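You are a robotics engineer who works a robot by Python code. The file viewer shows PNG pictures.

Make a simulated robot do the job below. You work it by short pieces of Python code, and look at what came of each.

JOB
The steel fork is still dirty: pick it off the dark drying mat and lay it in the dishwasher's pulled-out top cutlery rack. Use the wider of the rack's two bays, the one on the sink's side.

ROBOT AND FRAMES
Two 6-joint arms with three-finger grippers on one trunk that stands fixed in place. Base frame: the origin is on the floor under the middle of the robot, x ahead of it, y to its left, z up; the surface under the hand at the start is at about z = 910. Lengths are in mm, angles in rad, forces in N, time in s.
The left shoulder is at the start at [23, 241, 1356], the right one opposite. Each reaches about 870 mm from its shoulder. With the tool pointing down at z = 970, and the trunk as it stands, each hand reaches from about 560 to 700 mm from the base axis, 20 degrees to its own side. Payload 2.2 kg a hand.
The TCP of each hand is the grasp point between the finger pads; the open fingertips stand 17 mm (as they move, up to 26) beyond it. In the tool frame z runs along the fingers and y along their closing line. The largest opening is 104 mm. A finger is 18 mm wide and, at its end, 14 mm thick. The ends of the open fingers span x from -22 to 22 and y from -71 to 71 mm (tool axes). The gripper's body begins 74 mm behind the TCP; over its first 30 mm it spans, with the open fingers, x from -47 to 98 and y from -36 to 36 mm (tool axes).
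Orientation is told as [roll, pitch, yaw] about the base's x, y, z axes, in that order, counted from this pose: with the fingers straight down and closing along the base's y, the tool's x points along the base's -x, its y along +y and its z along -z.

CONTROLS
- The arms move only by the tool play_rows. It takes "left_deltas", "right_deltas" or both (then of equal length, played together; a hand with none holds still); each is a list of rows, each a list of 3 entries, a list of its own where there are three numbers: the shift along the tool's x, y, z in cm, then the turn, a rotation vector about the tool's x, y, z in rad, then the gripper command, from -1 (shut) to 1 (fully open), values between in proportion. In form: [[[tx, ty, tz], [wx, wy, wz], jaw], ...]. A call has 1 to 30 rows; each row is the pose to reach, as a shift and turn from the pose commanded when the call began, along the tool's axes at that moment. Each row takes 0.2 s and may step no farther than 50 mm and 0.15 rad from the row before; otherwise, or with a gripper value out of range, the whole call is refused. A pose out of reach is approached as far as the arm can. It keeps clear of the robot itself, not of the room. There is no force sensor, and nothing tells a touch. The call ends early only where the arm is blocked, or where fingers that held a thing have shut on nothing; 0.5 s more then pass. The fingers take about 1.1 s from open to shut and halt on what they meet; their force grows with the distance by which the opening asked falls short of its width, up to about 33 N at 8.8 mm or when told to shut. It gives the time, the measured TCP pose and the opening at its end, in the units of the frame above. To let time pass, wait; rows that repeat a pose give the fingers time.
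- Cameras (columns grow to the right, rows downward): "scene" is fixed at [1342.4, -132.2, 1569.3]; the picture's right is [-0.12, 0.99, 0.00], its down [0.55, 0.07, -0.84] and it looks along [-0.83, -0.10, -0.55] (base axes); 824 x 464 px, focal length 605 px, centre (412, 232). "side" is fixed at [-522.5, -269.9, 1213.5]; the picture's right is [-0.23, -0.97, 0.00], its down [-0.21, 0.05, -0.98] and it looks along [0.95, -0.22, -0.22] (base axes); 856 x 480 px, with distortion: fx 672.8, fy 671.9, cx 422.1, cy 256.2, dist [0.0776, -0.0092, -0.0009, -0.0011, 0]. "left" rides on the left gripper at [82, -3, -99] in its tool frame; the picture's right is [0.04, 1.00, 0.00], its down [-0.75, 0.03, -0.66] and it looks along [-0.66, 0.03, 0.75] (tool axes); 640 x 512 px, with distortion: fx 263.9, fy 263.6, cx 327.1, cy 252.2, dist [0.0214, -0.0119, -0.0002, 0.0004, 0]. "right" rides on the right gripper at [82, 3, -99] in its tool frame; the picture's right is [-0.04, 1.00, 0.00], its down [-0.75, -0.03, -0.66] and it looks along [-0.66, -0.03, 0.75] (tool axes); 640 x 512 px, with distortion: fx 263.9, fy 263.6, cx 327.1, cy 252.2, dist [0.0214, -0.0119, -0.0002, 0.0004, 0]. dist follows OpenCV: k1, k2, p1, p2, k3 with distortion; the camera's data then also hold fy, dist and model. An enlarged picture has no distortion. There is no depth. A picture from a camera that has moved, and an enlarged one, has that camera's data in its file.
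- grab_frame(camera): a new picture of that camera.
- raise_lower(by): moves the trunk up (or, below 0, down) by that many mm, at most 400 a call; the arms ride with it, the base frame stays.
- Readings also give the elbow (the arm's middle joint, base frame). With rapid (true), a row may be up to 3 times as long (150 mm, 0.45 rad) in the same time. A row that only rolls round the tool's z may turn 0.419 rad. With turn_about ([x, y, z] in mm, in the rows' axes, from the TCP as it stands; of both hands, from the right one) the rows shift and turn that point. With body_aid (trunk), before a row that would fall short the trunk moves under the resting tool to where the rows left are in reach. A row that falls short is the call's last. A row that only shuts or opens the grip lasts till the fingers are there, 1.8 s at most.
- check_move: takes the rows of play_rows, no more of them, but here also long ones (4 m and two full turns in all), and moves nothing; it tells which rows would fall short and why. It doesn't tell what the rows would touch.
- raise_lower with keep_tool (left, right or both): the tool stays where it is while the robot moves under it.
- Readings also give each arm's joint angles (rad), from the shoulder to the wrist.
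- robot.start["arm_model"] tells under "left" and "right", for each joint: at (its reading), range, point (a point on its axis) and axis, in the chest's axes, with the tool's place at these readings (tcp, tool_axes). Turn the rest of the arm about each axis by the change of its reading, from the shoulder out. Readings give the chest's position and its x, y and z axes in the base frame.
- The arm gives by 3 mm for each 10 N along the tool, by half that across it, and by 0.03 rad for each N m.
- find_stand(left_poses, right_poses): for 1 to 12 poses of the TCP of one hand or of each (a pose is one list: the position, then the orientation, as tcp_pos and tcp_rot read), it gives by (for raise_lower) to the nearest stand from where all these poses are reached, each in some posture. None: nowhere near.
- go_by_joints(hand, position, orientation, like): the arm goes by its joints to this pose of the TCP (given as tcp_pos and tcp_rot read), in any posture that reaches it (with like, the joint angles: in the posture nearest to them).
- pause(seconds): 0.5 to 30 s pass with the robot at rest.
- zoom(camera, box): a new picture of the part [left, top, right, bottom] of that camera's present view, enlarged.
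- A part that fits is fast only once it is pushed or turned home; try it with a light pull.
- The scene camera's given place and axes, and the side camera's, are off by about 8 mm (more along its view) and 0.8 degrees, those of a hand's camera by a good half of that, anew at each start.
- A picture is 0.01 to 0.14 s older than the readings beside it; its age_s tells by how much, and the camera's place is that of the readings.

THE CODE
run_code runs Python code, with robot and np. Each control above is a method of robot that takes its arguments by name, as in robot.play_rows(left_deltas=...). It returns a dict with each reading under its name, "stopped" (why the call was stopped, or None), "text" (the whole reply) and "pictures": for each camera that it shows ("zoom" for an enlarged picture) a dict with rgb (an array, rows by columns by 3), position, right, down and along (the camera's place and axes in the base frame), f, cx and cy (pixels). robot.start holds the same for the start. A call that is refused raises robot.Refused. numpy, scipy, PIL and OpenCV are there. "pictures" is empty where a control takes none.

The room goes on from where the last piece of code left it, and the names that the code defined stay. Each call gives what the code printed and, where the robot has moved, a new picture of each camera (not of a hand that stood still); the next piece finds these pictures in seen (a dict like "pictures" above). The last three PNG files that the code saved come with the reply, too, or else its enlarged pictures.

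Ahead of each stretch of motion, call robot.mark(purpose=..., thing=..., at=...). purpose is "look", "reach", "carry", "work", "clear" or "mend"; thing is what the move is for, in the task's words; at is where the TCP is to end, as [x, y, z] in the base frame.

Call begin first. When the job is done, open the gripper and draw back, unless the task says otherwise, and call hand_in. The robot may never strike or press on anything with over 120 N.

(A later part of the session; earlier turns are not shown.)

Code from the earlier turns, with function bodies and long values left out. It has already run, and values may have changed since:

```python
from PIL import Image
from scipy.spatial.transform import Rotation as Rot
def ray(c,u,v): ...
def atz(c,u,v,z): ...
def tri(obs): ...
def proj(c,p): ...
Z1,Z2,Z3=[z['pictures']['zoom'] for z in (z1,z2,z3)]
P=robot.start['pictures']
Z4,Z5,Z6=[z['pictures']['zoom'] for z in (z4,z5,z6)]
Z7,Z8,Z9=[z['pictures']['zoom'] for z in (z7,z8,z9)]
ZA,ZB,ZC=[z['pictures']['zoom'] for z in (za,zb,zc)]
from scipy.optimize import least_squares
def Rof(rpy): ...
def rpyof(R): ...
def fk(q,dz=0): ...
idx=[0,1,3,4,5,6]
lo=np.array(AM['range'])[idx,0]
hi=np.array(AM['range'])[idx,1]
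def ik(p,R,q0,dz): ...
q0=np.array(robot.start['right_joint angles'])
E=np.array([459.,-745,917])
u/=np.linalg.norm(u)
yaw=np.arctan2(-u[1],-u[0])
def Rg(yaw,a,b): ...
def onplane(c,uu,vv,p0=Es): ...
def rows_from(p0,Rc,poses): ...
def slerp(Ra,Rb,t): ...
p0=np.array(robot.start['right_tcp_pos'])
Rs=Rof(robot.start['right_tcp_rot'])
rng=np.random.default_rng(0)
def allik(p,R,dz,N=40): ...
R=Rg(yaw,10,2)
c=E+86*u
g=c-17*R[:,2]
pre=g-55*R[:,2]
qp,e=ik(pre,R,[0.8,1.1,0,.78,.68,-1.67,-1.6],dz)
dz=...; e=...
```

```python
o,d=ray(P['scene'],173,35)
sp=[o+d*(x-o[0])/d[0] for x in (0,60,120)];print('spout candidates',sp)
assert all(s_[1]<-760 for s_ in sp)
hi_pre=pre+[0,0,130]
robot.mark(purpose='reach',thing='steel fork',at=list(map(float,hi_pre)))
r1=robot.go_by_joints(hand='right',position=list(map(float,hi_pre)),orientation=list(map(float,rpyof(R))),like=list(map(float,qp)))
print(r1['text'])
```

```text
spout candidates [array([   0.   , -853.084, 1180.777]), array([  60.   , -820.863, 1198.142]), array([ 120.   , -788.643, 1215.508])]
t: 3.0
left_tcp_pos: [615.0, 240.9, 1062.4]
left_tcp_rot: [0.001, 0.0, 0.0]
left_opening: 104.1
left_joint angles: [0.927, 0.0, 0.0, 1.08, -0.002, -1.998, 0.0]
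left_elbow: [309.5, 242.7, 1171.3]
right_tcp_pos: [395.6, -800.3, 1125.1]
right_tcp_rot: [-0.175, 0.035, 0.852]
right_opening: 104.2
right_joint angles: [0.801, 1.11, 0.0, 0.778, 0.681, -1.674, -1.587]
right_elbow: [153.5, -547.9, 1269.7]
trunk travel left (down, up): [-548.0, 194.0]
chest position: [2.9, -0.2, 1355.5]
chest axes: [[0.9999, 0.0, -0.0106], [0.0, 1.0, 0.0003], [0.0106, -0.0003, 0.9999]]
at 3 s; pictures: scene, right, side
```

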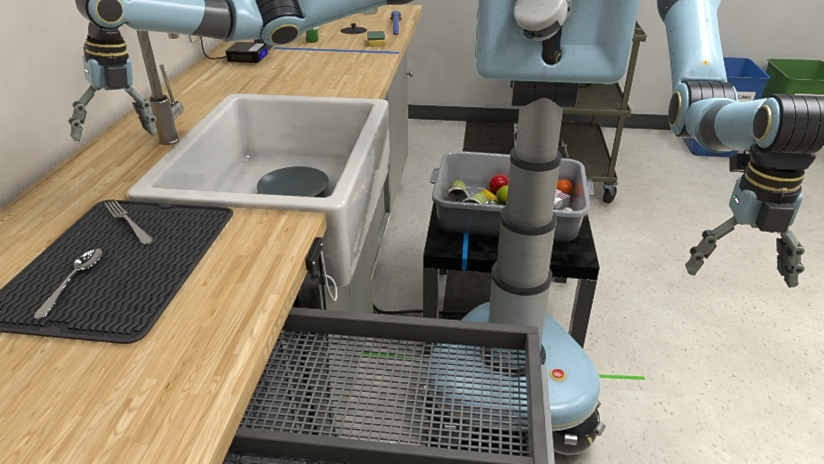

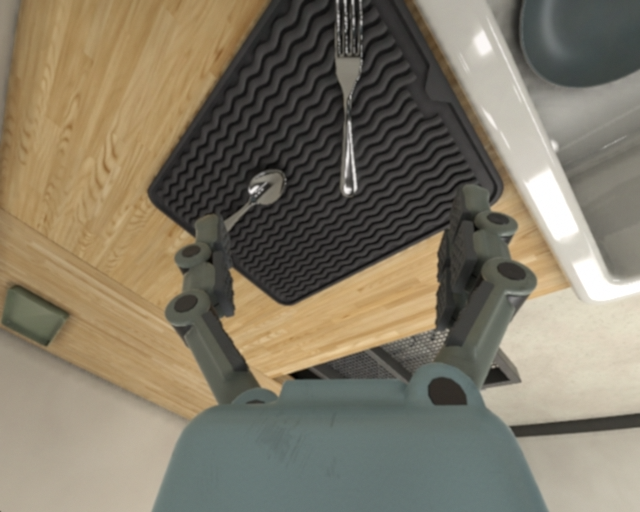

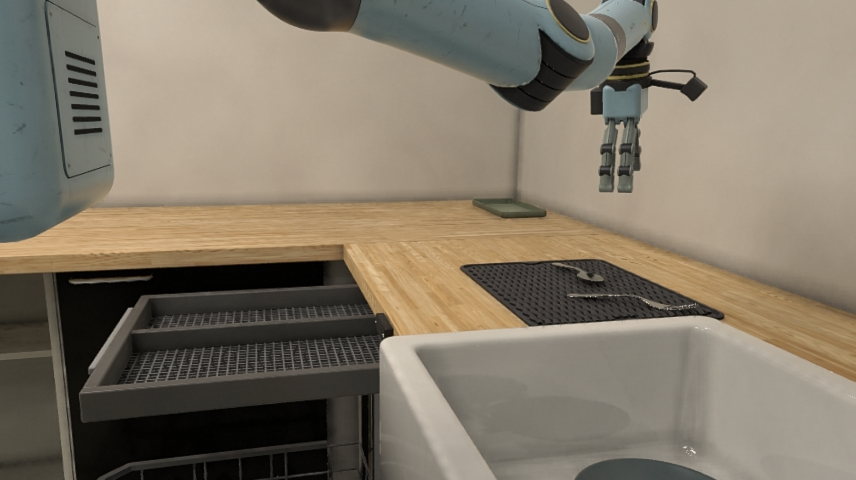

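```python
S1=dict(seen)
def zm(cam,box): return robot.zoom(camera=cam,box=box)['pictures']['zoom']
H1=zm('right',[220,0,480,208])
H1b=zm('right',[130,0,510,304])
SC1=zm('scene',[50,50,190,150]);SD1=zm('side',[550,100,700,200])
Image.fromarray(H1['rgb']).save('h1.png')
robot.mark(purpose='reach',thing='steel fork',at=[395.6,-800.3,995.1])
r2=robot.raise_lower(by=-130)
print(r2['text'])
H2=zm('right',[170,0,530,288])
Image.fromarray(H2['rgb']).save('h2.png')
```

```text
t: 5.2
left_tcp_pos: [615.2, 242.1, 921.8]
left_tcp_rot: [0.001, 0.012, 0.001]
left_opening: 104.1
left_joint angles: [0.929, 0.0, 0.0, 1.112, 0.0, -2.007, 0.0]
left_elbow: [317.9, 239.6, 1031.8]
right_tcp_pos: [396.4, -800.2, 996.7]
right_tcp_rot: [-0.175, 0.035, 0.852]
right_opening: 104.2
right_joint angles: [0.77, 1.145, 0.0, 0.824, 0.752, -1.674, -1.562]
right_elbow: [147.8, -554.7, 1139.8]
trunk travel left (down, up): [-418.0, 324.0]
chest position: [12.9, -0.1, 1226.3]
chest axes: [[0.9989, 0.0, -0.0468], [0.0, 1.0, 0.0001], [0.0468, -0.0001, 0.9989]]
at 5 s; pictures: scene, right, left, side, h1.png, h2.png
```

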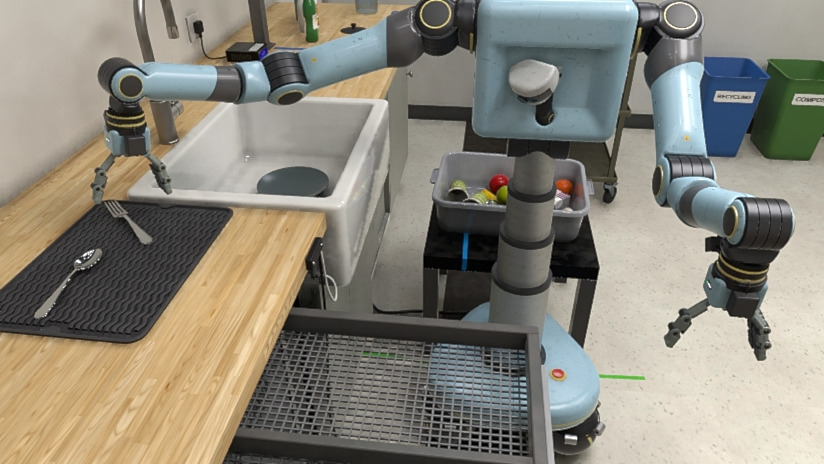

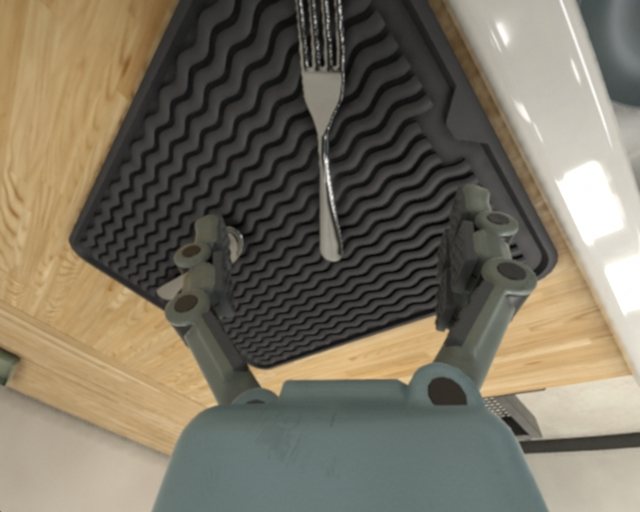

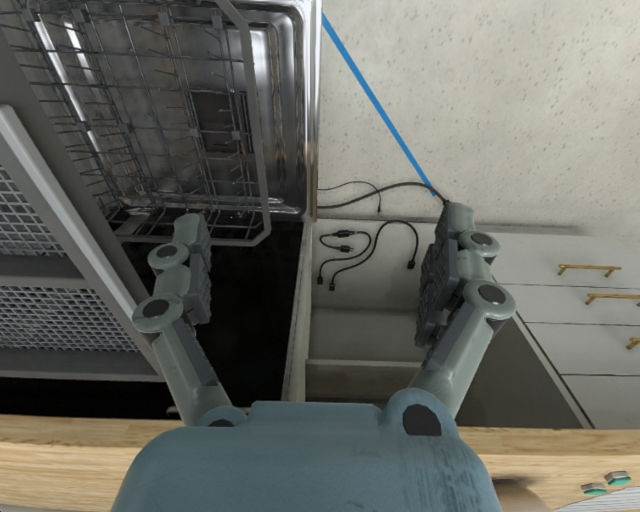

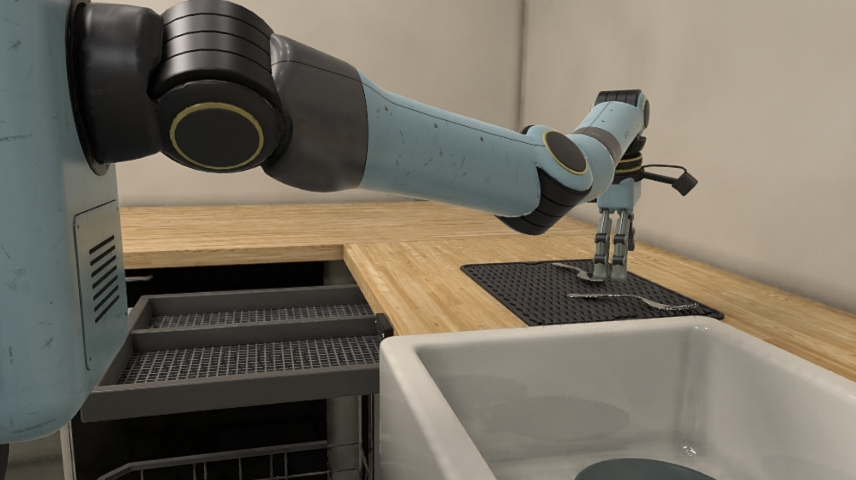

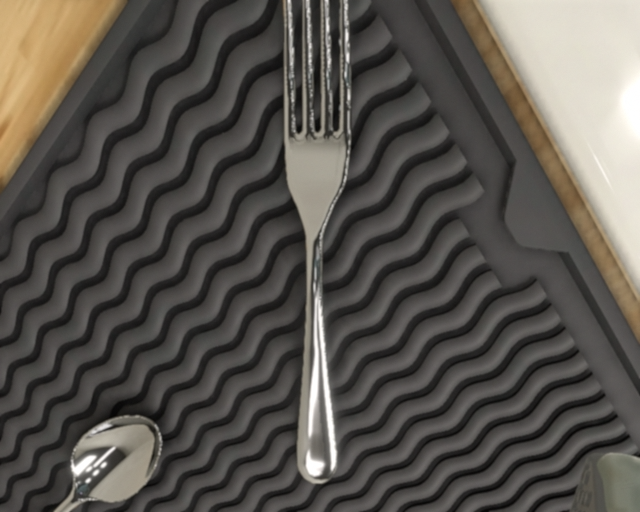

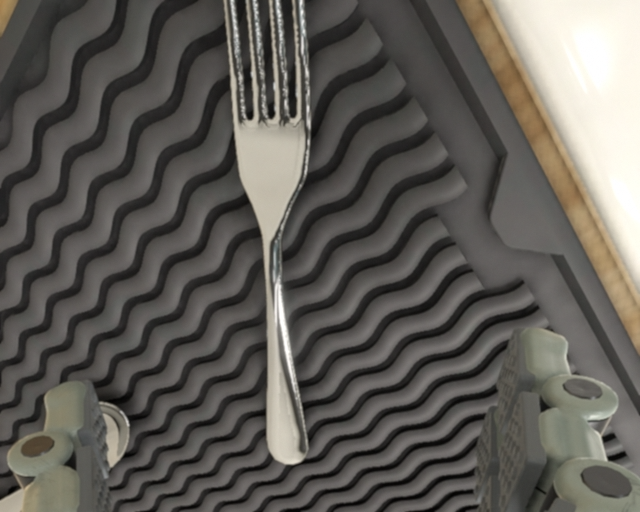

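```python
S2=dict(seen)
CA=np.array(r2['chest axes']).T; CP=np.array(r2['chest position'])
pc=np.array(r2['right_tcp_pos']);Rc=Rof(r2['right_tcp_rot'])
print(fk(r2['right_joint angles'])[0])
def show(nm,obs):
    p,e=tri(obs);print(nm,p,e,'tool',Rc.T@(p-pc));return p
show('end',[(H1,317,484),(H2,290,465)])
show('end3',[(H1,317,484),(H2,290,465),(Z3,485,355)])
show('slot mid',[(H1,317,136),(H2,270,123)])
show('neck',[(H1,314,235),(H2,271,237)])
show('rib corner',[(H1,484,190),(H2,467,187)])
show('rib corner2',[(H1,457,214),(H2,437,212)])
show('tab',[(H1,567,253),(H2,561,255)])
SC2=zm('scene',[60,150,220,260]);SD2=zm('side',[555,235,705,325])
Image.fromarray(SC2['rgb']).resize((1648,928),Image.LANCZOS).save('a.png');Image.fromarray(SD2['rgb']).resize((1712,960),Image.LANCZOS).save('b.png')
print(SC2['rgb'].shape,SD2['rgb'].shape)
```

```text
[ 396.066 -799.966  997.623]
end [ 460.797 -744.416  911.446] [0.8, 0.8] tool [-87.318   2.767  83.035]
end3 [ 460.013 -745.702  914.566] [1.3, 1.1, 1.7] tool [-85.726   1.98   80.061]
slot mid [ 360.871 -857.572  936.05 ] [0.6, 0.6] tool [64.411  0.088 63.903]
neck [ 382.708 -834.707  932.933] [0.8, 0.8] tool [32.733 -0.919 66.122]
rib corner [ 327.508 -798.042  894.111] [0.9, 0.9] tool [40.124 70.573 93.193]
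rib corner2 [ 339.773 -799.028  900.105] [0.7, 0.7] tool [33.003 59.756 88.761]
tab [ 313.835 -756.152  896.761] [0.6, 0.6] tool [ 17.706 107.27   83.215]
(464, 824, 3) (479, 856, 3)
at 5 s; pictures: a.png, b.png
```

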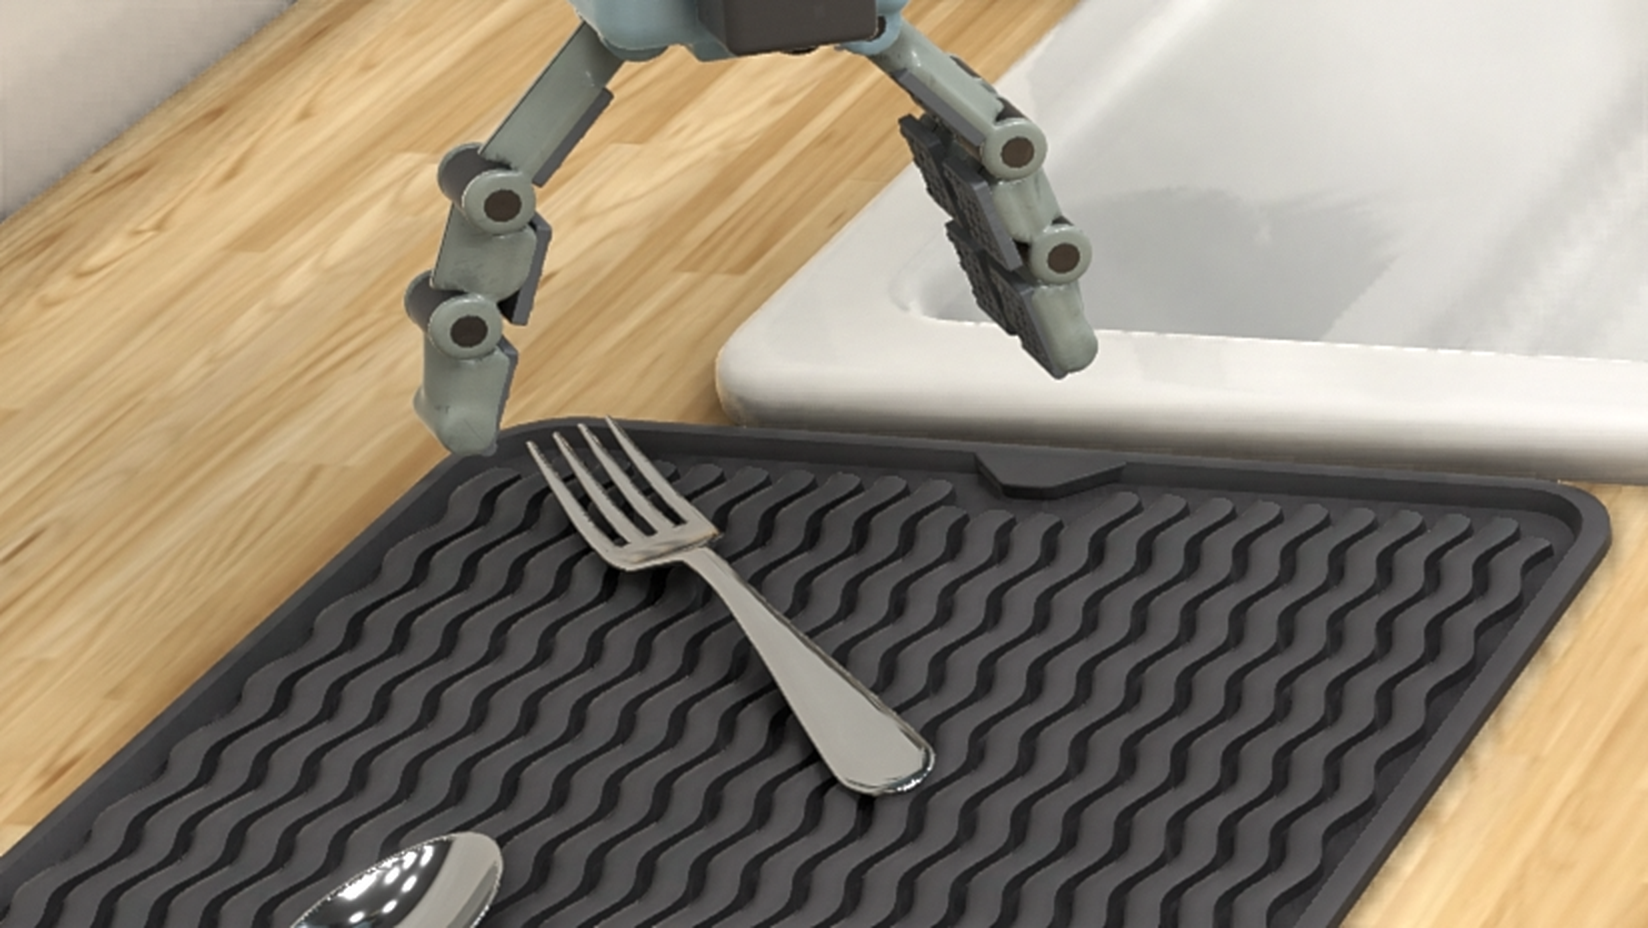

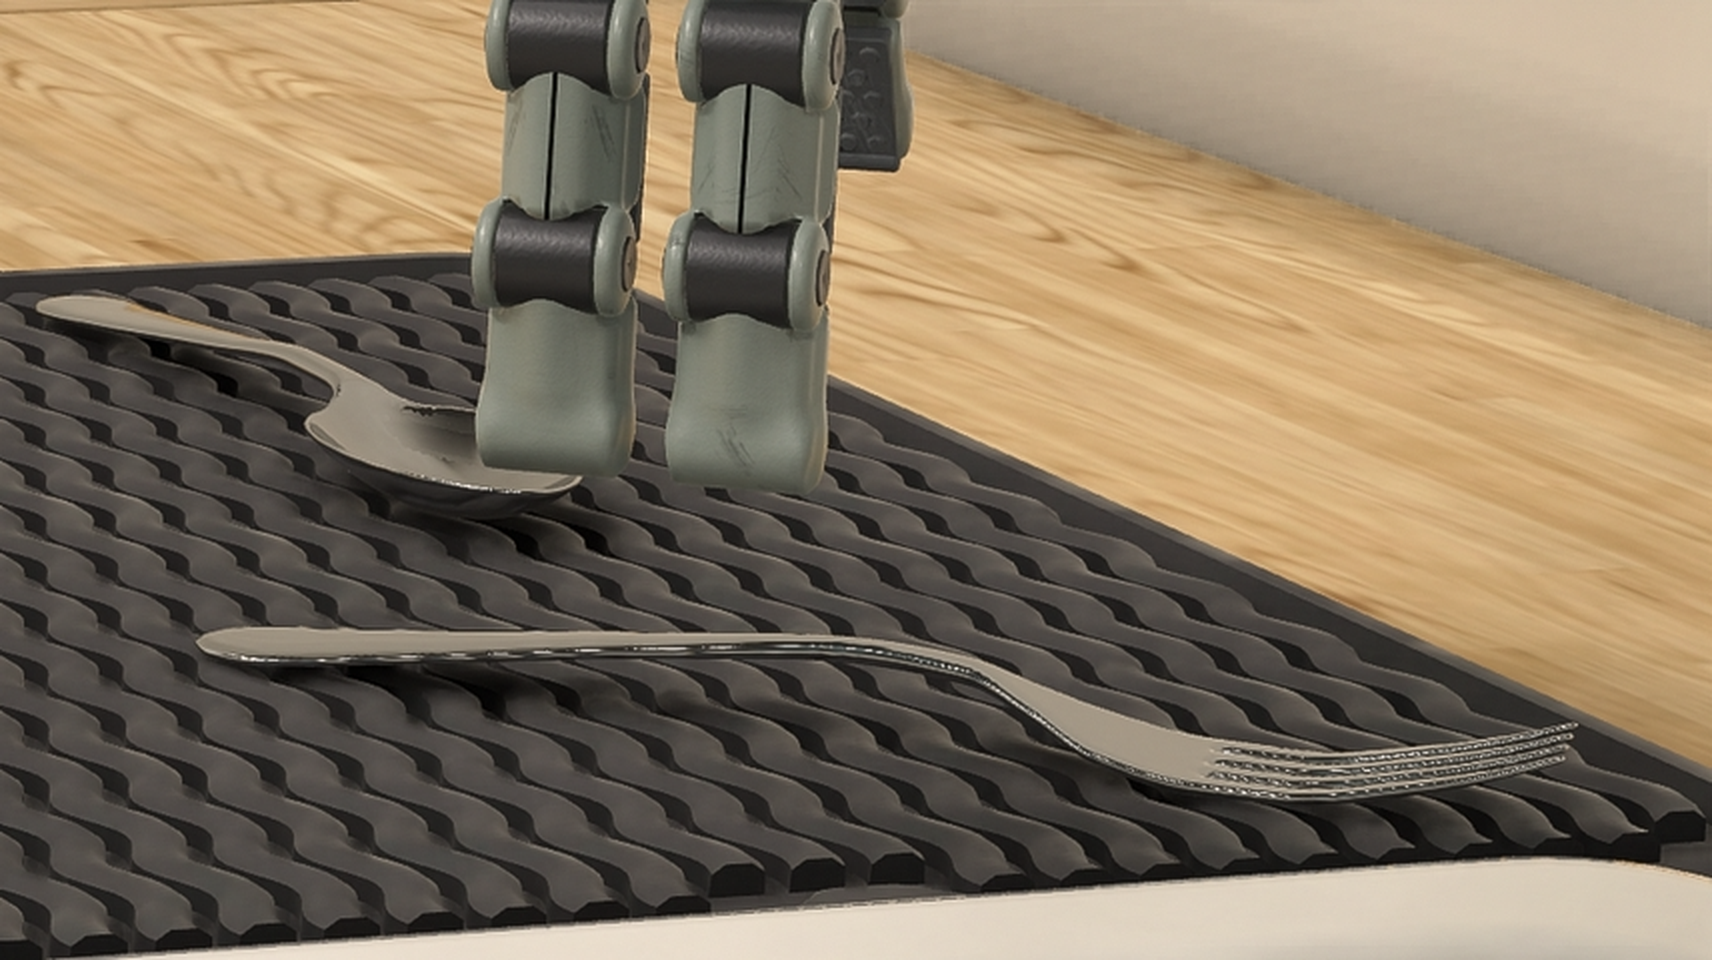

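```python
pose0=(p0,Rs);pose1=(np.array(r1['right_tcp_pos']),Rof(r1['right_tcp_rot']));pose2=(pc,Rc)
# (kind, cam, pose, u, v)
def h(u_,v_): return ((u_+.5)/2-.5,(v_+.5)/2-.5)
GO=[ # side sign x, finger(-1 single,+1 pair), joint
 ('scene',SC2,pose2,*h(502,204),-1,-1,2),('scene',SC2,pose2,*h(469,329),-1,-1,3),('scene',SC2,pose2,*h(1017,151),-1,1,2),('scene',SC2,pose2,*h(1063,258),-1,1,3),
 ('side',SD2,pose2,*h(838,47),1,1,2),('side',SD2,pose2,*h(823,273),1,1,3),
 ('side',Z5,pose0,293,278,1,1,2),('side',Z5,pose0,268,355,1,1,3),('side',Z5,pose0,562,274,1,-1,2),('side',Z5,pose0,584,349,1,-1,3),
 ('scene',Z4,pose0,304,310,-1,-1,2),('scene',Z4,pose0,297,357,-1,-1,3),('scene',Z4,pose0,488,327,-1,1,2),('scene',Z4,pose0,510,378,-1,1,3),
 ('hand',S2['right'],pose2,190,251,1,-1,3),('hand',S2['right'],pose2,185,303,1,-1,2),('hand',S2['right'],pose2,498,219,1,1,3),('hand',S2['right'],pose2,510,271,1,1,2),
 ('hand',H2,pose2,36,446,1,-1,3),('hand',H2,pose2,583,388,1,1,3),('hand',H2,pose2,605,481,1,1,2)]
WO={'end':[('scene',Z1,None,472,359),('side',Z2,None,87,267),('hand',Z3,pose0,486,354),('hand',H1,pose1,317,484),('hand',H2,pose2,290,465)],
 'slot':[('scene',Z1,None,285,176),('side',SD2,None,*h(1216,762)),('hand',H1,pose1,318,138),('hand',H2,pose2,271,124)],
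 'tineA':[('scene',Z1,None,196,108),('side',Z2,None,750,306)],
 'tineB':[('scene',Z1,None,253,89),('side',Z2,None,745,322)],
 'rib':[('hand',H1,pose1,484,190),('hand',H2,pose2,467,187),('side',SD2,None,*h(710,872)),('scene',SC2,None,*h(955,485))],
 'spoon_end':[('scene',ZA,None,99,377),('side',SD2,None,*h(40,304)),('hand',ZC,pose0,249,468)],
 'ccorner':[('hand',P['right'],pose0,358,367),('side',P['side'],None,344,244)],
 'rack1':[('scene',Z7,None,750,150),('side',Z8,None,49,341),('hand',Z6,pose0,616,74)],
 'rack2':[('scene',Z7,None,725,166),('side',Z8,None,88,325),('hand',Z6,pose0,578,100)],
 'div':[('scene',Z7,None,738,449),('side',Z8,None,171,196),('hand',Z6,pose0,417,313)]}
names=list(WO)
def corr(kind,c,pose,x):
    i={'scene':0,'side':6,'hand':12}[kind];t=x[i:i+3];w=x[i+3:i+6]
    if kind=='hand': t=pose[1]@t;w=pose[1]@w
    Q=Rot.from_rotvec(w).as_matrix();d={k:v for k,v in c.items()}
    d['position']=c['position']+t
    for k in('right','down','along'): d[k]=Q@c[k]
    return d
def rerr(c,u_,v_,p):
    o,d=ray(c,u_,v_);e=(p-o)-d*((p-o)@d);return e
def res(x):
    r=[x[0:3]/8,x[3:6]/.01,x[6:9]/8,x[9:12]/.01,x[12:15]/3.5,x[15:18]/.006]
    xs,xp,y2,z2,y3,z3=x[18:24]
    for k,c,po,u_,v_,sx,f,j in GO:
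        pt=np.array([sx*(xs if f<0 else xp),f*(y2 if j==2 else y3),z2 if j==2 else z3])
        r.append(rerr(corr(k,c,po,x),u_,v_,po[0]+po[1]@pt)/.7)
    for i,nm in enumerate(names):
        for k,c,po,u_,v_ in WO[nm]:
            r.append(rerr(corr(k,c,po,x),u_,v_,x[24+3*i:27+3*i])/(.8 if i<5 else 2.5))
    return np.concatenate(r)
x0=np.r_[np.zeros(18),10,23,55,-45,63,-15,np.concatenate([tri([(c,a,b) for k,c,po,a,b in WO[nm]])[0] for nm in names])]
sol=least_squares(res,x0,loss='soft_l1',x_scale='jac');X=sol.x
print(sol.cost,X[:18].reshape(3,6),X[18:24])
W={nm:X[24+3*i:27+3*i] for i,nm in enumerate(names)}
for nm in names: print(nm,W[nm],'tool',Rc.T@(W[nm]-pc))
print(np.linalg.norm(res(X)[18:].reshape(-1,3),axis=1))
sd=corr('side',Z5,None,X)
for px,xx in [((276,439),22),((580,430),9),((295,375),22),((559,369),9)]:
    o,d=ray(sd,*px);o=Rs.T@(o-p0);d=Rs.T@d;print(px,o+d*(xx-o[0])/d[0])
```

```text
73.22748813673489 [[ 5.448  2.139 -1.907 -0.002  0.001  0.004]
 [-1.807 -0.271 -3.521 -0.004 -0.005 -0.001]
 [ 0.833 -4.757 -1.523 -0.001  0.003 -0.005]] [ 11.821  24.03   53.548 -42.237  63.006 -13.671]
end [ 461.31  -749.237  915.098] tool [-83.902  -1.355  80.175]
slot [ 366.636 -863.259  915.27 ] tool [64.167 -4.253 85.777]
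tineA [ 343.189 -906.316  924.717] tool [112.311 -16.148  79.993]
tineB [ 328.467 -894.248  924.64 ] tool [112.921   2.605  76.777]
rib [ 330.017 -804.221  911.155] tool [43.716 61.759 77.56 ]
spoon_end [ 687.654 -826.244  914.242] tool [-174.963 -219.438  116.366]
ccorner [ 978.042 -444.31   914.981] tool [-653.303 -190.036   93.407]
rack1 [488.436  -6.548 807.265] tool [-664.132  475.366   84.827]
rack2 [509.082 -24.929 807.59 ] tool [-663.881  448.092   89.329]
div [771.589 -27.512 803.17 ] tool [-834.843  251.6    122.483]
[ 0.211  0.59   0.384  0.421  0.614  0.41   0.227  0.405  0.432  0.5
  0.552  0.435  0.614  0.559  0.112  0.323  0.214  0.512  0.233  0.39
  0.355  0.502  0.541  1.257  1.618  0.516  0.578  1.437  2.827  1.245
  0.366  0.366  0.556  0.557  2.067  1.621 44.348  0.856  0.497  0.963
  0.715  0.292  0.292  0.281  0.309  0.448  0.65   0.54   0.115  0.651
  0.123  0.691]
(276, 439) [22.    60.004 17.59 ]
(580, 430) [  9.    -62.967  18.346]
(295, 375) [22.    52.582 -6.191]
(559, 369) [  9.    -54.044  -5.562]
at 5 s; pictures: none, as the robot has not moved
```

```python
WO['rib']=WO['rib'][:3]
sol=least_squares(res,X,loss='soft_l1',x_scale='jac');X=sol.x
W={nm:X[24+3*i:27+3*i] for i,nm in enumerate(names)}
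print(sol.cost,X[:18].reshape(3,6));print(W)
E=W['end'];T=(W['tineA']+W['tineB'])/2;u=T-E;u[2]=0;u/=np.linalg.norm(u);n=np.array([-u[1],u[0],0]);yaw=np.arctan2(-u[1],-u[0])
sd=corr('side',Z2,None,X)
for px in [(87,266),(200,267),(280,266),(340,266),(400,268),(440,274),(470,283),(560,326)]:
    p=onplane(sd,*px,p0=E);print(round((p-E)@u,1),round(p[2],1))
R=Rg(yaw,10,1);c=E+88*u;c[2]=926.5
g=c-17*R[:,2];mid=g-16*R[:,2]
print(yaw,g,mid,ik(g,R,r2['right_joint angles'],0))
def jaw(mm): return mm/52.-1
poses=[(pc+(mid-pc)*t,slerp(Rc,R,t),jaw(o_)) for t,o_ in [(.15,88),(.4,70),(.65,52),(.88,35),(1,25)]]
rows=rows_from(pc,Rc,poses)
ck=robot.check_move(right_deltas=rows+rows_from(pc,Rc,[(g-[0,0,3],R,0)]));print(ck['text'])
assert 'every row' in ck['text']
robot.mark(purpose='reach',thing='steel fork',at=list(map(float,mid)))
r3=robot.play_rows(right_deltas=rows);print(r3['text'])
SC3=zm('scene',[70,165,207,250]);SD3=zm('side',[560,245,703,325]);H3=zm('right',[250,130,410,300])
Image.fromarray(SC3['rgb']).resize((1648,928),Image.LANCZOS).save('a.png');Image.fromarray(SD3['rgb']).resize((1712,960),Image.LANCZOS).save('b.png');Image.fromarray(H3['rgb']).save('c.png')
```

```text
72.31964722382212 [[ 5.644  2.492 -2.463 -0.002  0.001  0.004]
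 [-1.646  0.201 -3.872 -0.004 -0.006 -0.001]
 [ 0.715 -4.773 -1.612 -0.001  0.002 -0.005]]
{'end': array([ 461.377, -749.133,  915.346]), 'slot': array([ 366.659, -863.136,  915.488]), 'tineA': array([ 343.155, -906.278,  924.906]), 'tineB': array([ 328.438, -894.205,  924.833]), 'rib': array([ 330.434, -803.664,  910.502]), 'spoon_end': array([ 687.669, -826.167,  914.465]), 'ccorner': array([ 978.059, -444.492,  915.498]), 'rack1': array([488.708,  -6.642, 807.736]), 'rack2': array([509.351, -25.025, 808.056]), 'div': array([771.824, -27.648, 803.724])}
0.0 915.1
35.9 919.3
60.6 922.7
78.8 925.0
96.8 926.6
108.7 926.2
117.7 924.5
144.6 914.4
0.8774049392621803 [ 403.051 -814.697  943.239] [ 401.093 -812.707  958.994] (array([ 0.89 ,  1.06 ,  0.   ,  0.564,  0.632, -1.521, -1.713]), np.float64(2.260709287317085e-13))
every row is in reach
t: 6.5
left_tcp_pos: [615.6, 239.9, 921.2]
left_tcp_rot: [0.001, 0.012, 0.001]
left_opening: 104.1
left_joint angles: [0.929, 0.0, 0.0, 1.112, 0.0, -2.007, 0.0]
left_elbow: [316.7, 241.9, 1031.3]
right_tcp_pos: [400.3, -813.3, 959.9]
right_tcp_rot: [-0.173, 0.02, 0.879]
right_opening: 25.0
right_joint angles: [0.855, 1.084, 0.0, 0.639, 0.668, -1.569, -1.686]
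right_elbow: [171.7, -544.5, 1135.5]
right joints allow a turn about the tool's z of: [4.712, -1.222]
trunk travel left (down, up): [-418.0, 324.0]
chest position: [13.0, -0.4, 1226.2]
chest axes: [[0.9989, 0.0, -0.047], [0.0, 1.0, 0.0004], [0.047, -0.0004, 0.9989]]
at 7 s; pictures: scene, right, side, a.png, b.png, c.png
```

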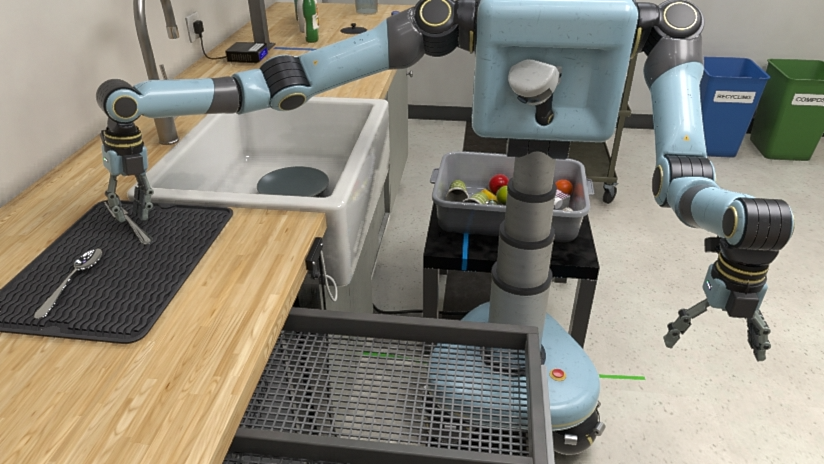

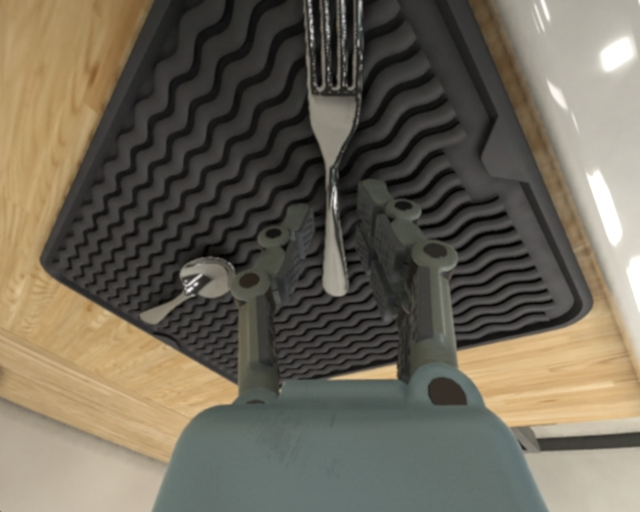

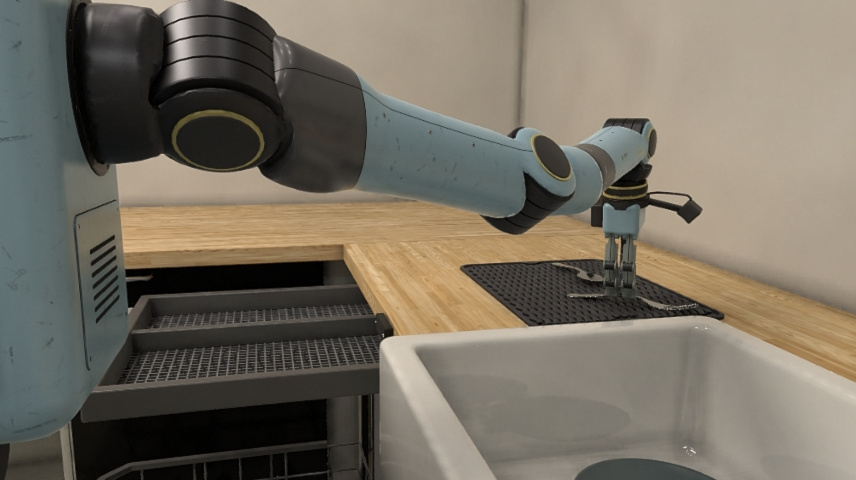

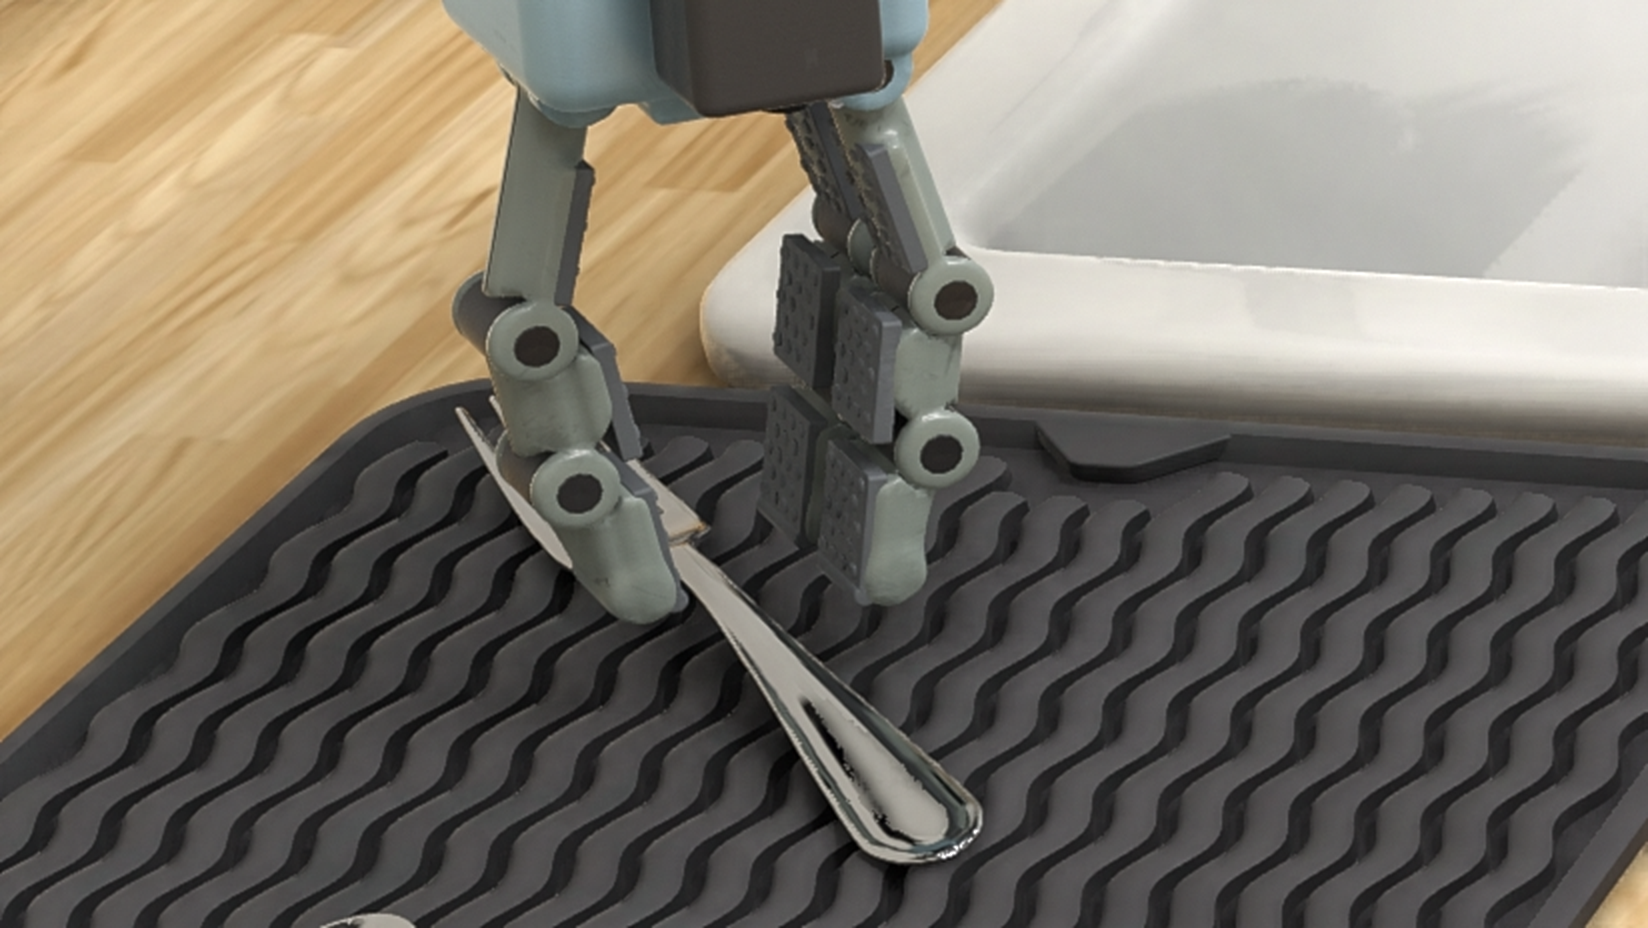

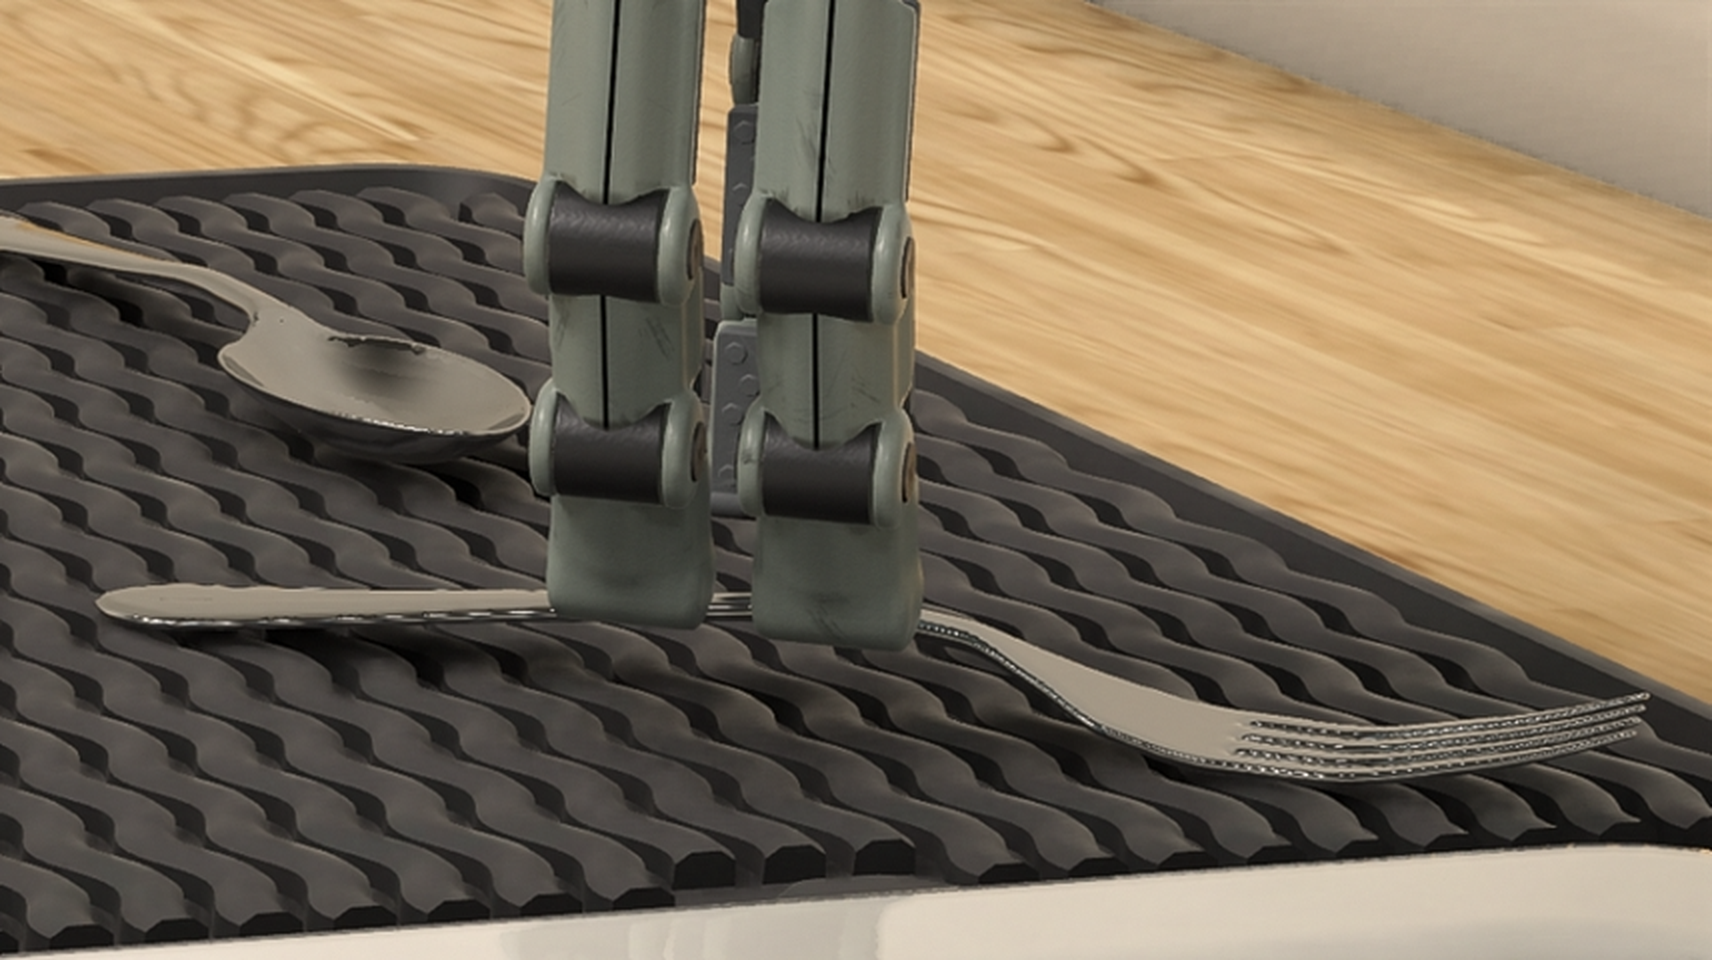

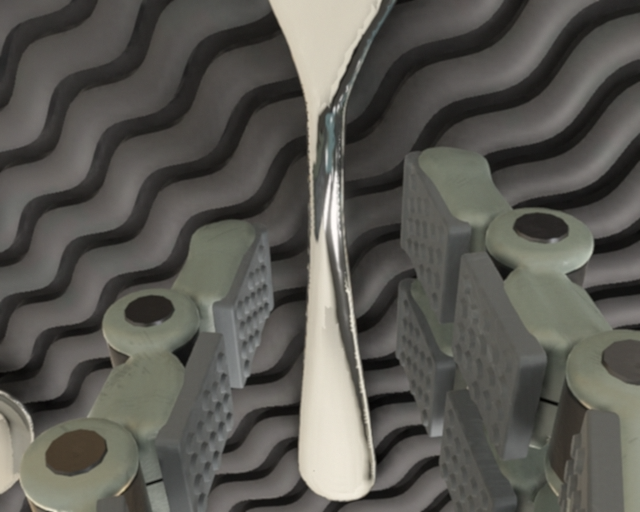

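```python
p3=np.array(r3['right_tcp_pos']);R3=Rof(r3['right_tcp_rot']);pose3=(p3,R3)
sc=corr('scene',SC3,None,X);sd=corr('side',SD3,None,X);hd=corr('hand',H3,pose3,X)
def tp(c,px,ax,val):
    o,d=ray(c,*px);ot=R3.T@(o-p3);dt=R3.T@d;t=(val-ot[ax])/dt[ax];return ot+t*dt,o+t*d
print('pair tip -x',tp(sc,h(858,598),0,-22))
print('thumb tip -x',tp(sc,h(687,605),0,-9))
print('pair tip +x',tp(hd,(404,156),0,22))
print('thumb tip +x',tp(hd,(267,235),0,9))
print('side pair',tp(sd,h(830,645),1,24),tp(sd,h(630,624),1,24))
print('side thumb',tp(sd,h(735,516),1,-13))
for nm,ob in [('pairtip',[(sc,*h(759,510)),(hd,404,156)]),('end',[(sc,*h(930,862)),(sd,*h(97,603)),(hd,338,501)])]:
    p,e=tri(ob);print(nm,p,e,R3.T@(p-p3))
print('fork pt tool',R3.T@(c-p3))
for px in [(326,150),(328,200),(331,260)]:
    p=atz(hd,*px,926);print(p,R3.T@(p-p3))
```

```text
pair tip -x (array([-22.   ,  14.616,  27.122]), array([ 406.466, -790.605,  930.233]))
thumb tip -x (array([ -9.   , -10.636,  28.327]), array([ 417.531, -816.566,  933.652]))
pair tip +x (array([22.   , 11.923, 24.575]), array([ 380.146, -825.849,  934.084]))
thumb tip +x (array([  9.   , -11.87 ,  22.102]), array([ 406.243, -830.42 ,  940.356]))
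side pair (array([11.885, 24.   , 28.437]), array([ 377.873, -810.987,  928.   ])) (array([-13.374,  24.   ,  28.306]), array([ 393.967, -791.522,  927.624]))
side thumb (array([ -6.913, -13.   ,  28.127]), array([ 417.975, -819.628,  934.297]))
pairtip [ 380.865 -824.176  930.731] [0.8, 0.8] [20.186 13.001 27.755]
end [ 463.658 -750.05   914.584] [1.1, 0.4, 1.1] [-90.015  -0.825  44.328]
fork pt tool [-1.046 -0.125 33.914]
[ 393.5   -832.605  926.   ] [18.523 -1.072 34.984]
[ 399.716 -824.787  926.   ] [ 8.538 -0.91  34.753]
[ 407.842 -814.373  926.   ] [-4.662 -0.575 34.426]
at 7 s; pictures: none, as the robot has not moved
```

```python
gt=mid+R@np.array([0,-0.5,13.5])
robot.mark(purpose='reach',thing='steel fork',at=list(map(float,gt)))
j=jaw(25)
r4=robot.play_rows(right_deltas=[[[0,-.03,.85],[0,0,0],j],[[0,-.05,1.35],[0,0,0],j],[[0,-.05,1.35],[0,0,0],-1]]);print(r4['text'])
SC4=zm('scene',[70,170,207,255]);SD4=zm('side',[560,245,703,325]);H4=zm('right',[250,130,410,300])
```

```text
t: 8.5
left_tcp_pos: [615.8, 240.0, 921.0]
left_tcp_rot: [0.001, 0.012, 0.0]
left_opening: 104.1
left_joint angles: [0.929, 0.0, 0.0, 1.112, 0.0, -2.005, 0.0]
left_elbow: [316.7, 241.9, 1031.3]
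right_tcp_pos: [403.1, -815.7, 944.7]
right_tcp_rot: [-0.173, 0.021, 0.879]
right_opening: 10.6
right_joint angles: [0.883, 1.063, 0.0, 0.578, 0.637, -1.529, -1.712]
right_elbow: [176.8, -543.1, 1136.8]
right joints allow a turn about the tool's z of: [4.712, -1.222]
trunk travel left (down, up): [-418.0, 324.0]
chest position: [13.3, -0.4, 1226.2]
chest axes: [[0.9989, 0.0, -0.0472], [0.0, 1.0, 0.0003], [0.0472, -0.0003, 0.9989]]
at 9 s; pictures: scene, right, side, 052_zoom.png, 053_zoom.png, 054_zoom.png
```

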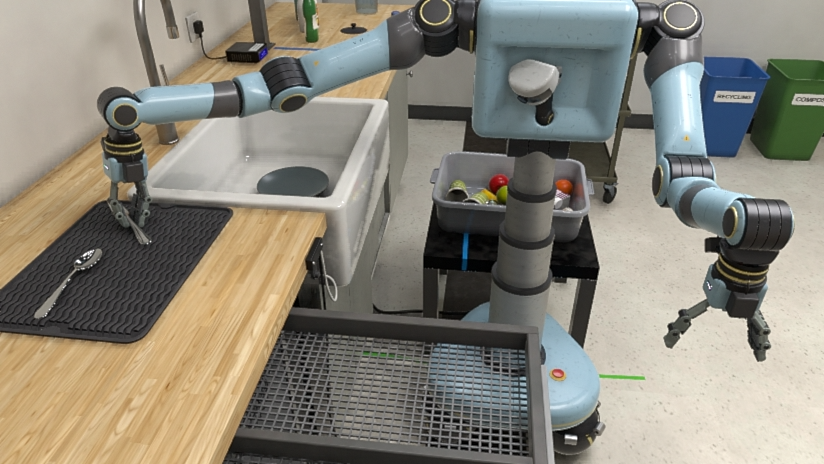

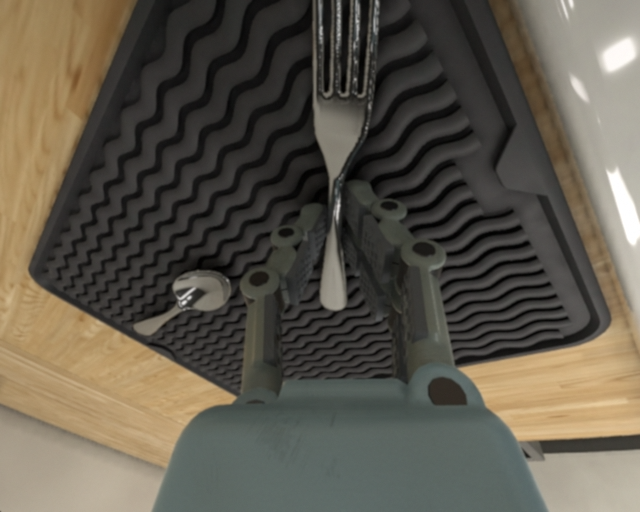

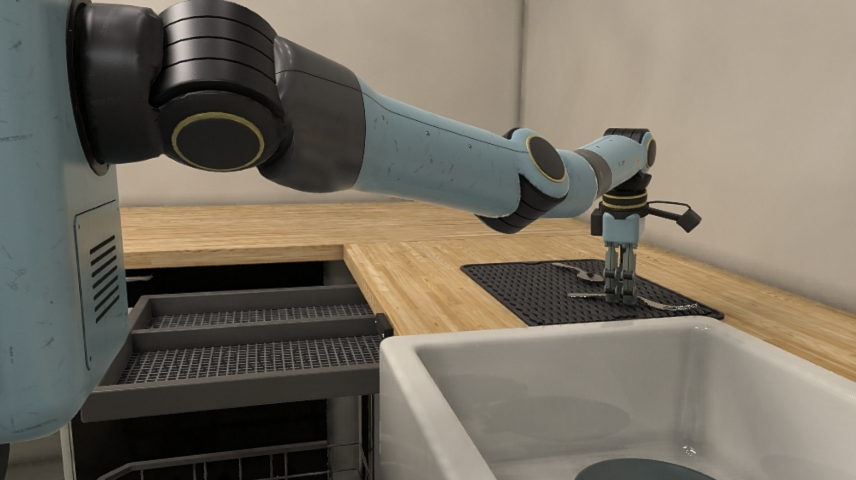

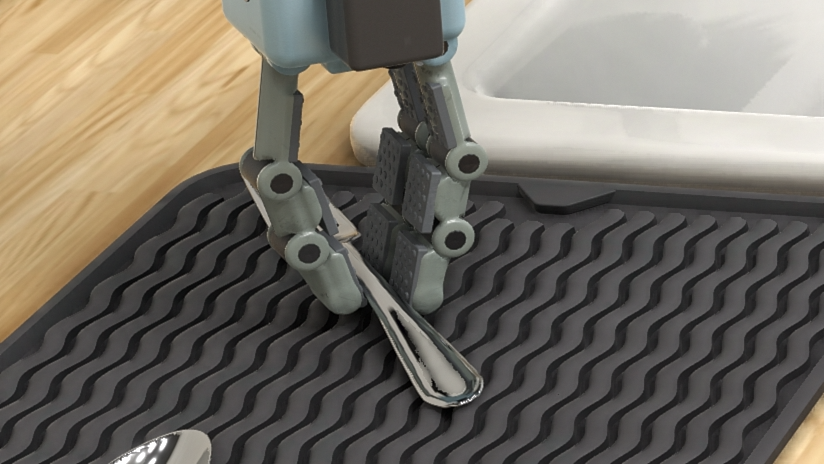

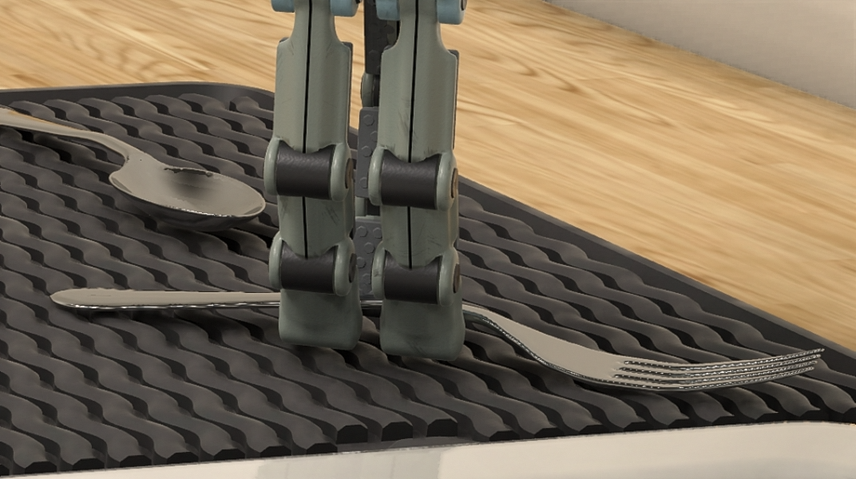

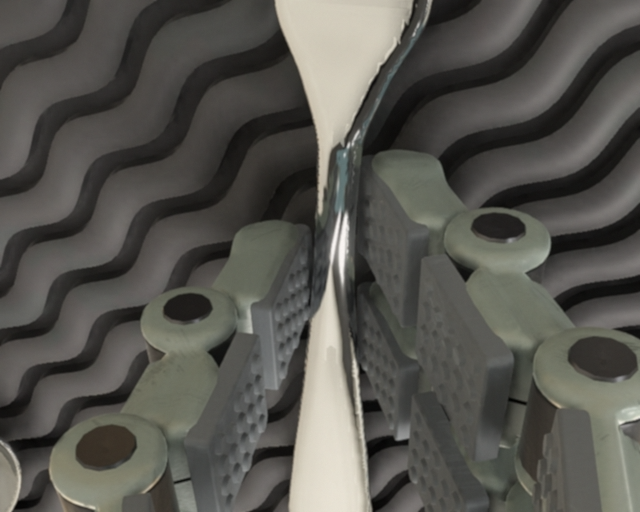

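```python
p4=np.array(r4['right_tcp_pos']);R4=Rof(r4['right_tcp_rot'])
S4=dict(seen)
up=gt+[8,16,48]
robot.mark(purpose='carry',thing='steel fork',at=list(map(float,up)))
r5=robot.play_rows(right_deltas=rows_from(gt,R,[(gt+[0,0,8],R,-1),(gt+[1,3,26],R,-1),(up,R,-1)]));print(r5['text'])
SD5=zm('side',[555,225,705,315]);H5=zm('right',[250,130,410,300])
```

```text
t: 9.7
left_tcp_pos: [615.8, 239.6, 921.1]
left_tcp_rot: [0.001, 0.012, 0.0]
left_opening: 104.1
left_joint angles: [0.929, 0.0, 0.0, 1.112, 0.0, -2.005, 0.0]
left_elbow: [316.7, 241.9, 1031.3]
right_tcp_pos: [410.4, -799.5, 994.6]
right_tcp_rot: [-0.172, 0.021, 0.878]
right_opening: 10.6
right_joint angles: [0.873, 1.093, 0.0, 0.745, 0.665, -1.67, -1.627]
right_elbow: [165.2, -545.7, 1143.7]
right joints allow a turn about the tool's z of: [4.538, -1.396]
trunk travel left (down, up): [-418.0, 324.0]
chest position: [13.1, -0.3, 1227.0]
chest axes: [[0.9989, -0.0001, -0.0472], [0.0001, 1.0, 0.0005], [0.0472, -0.0005, 0.9989]]
at 10 s; pictures: scene, right, side, 057_zoom.png, 058_zoom.png
```

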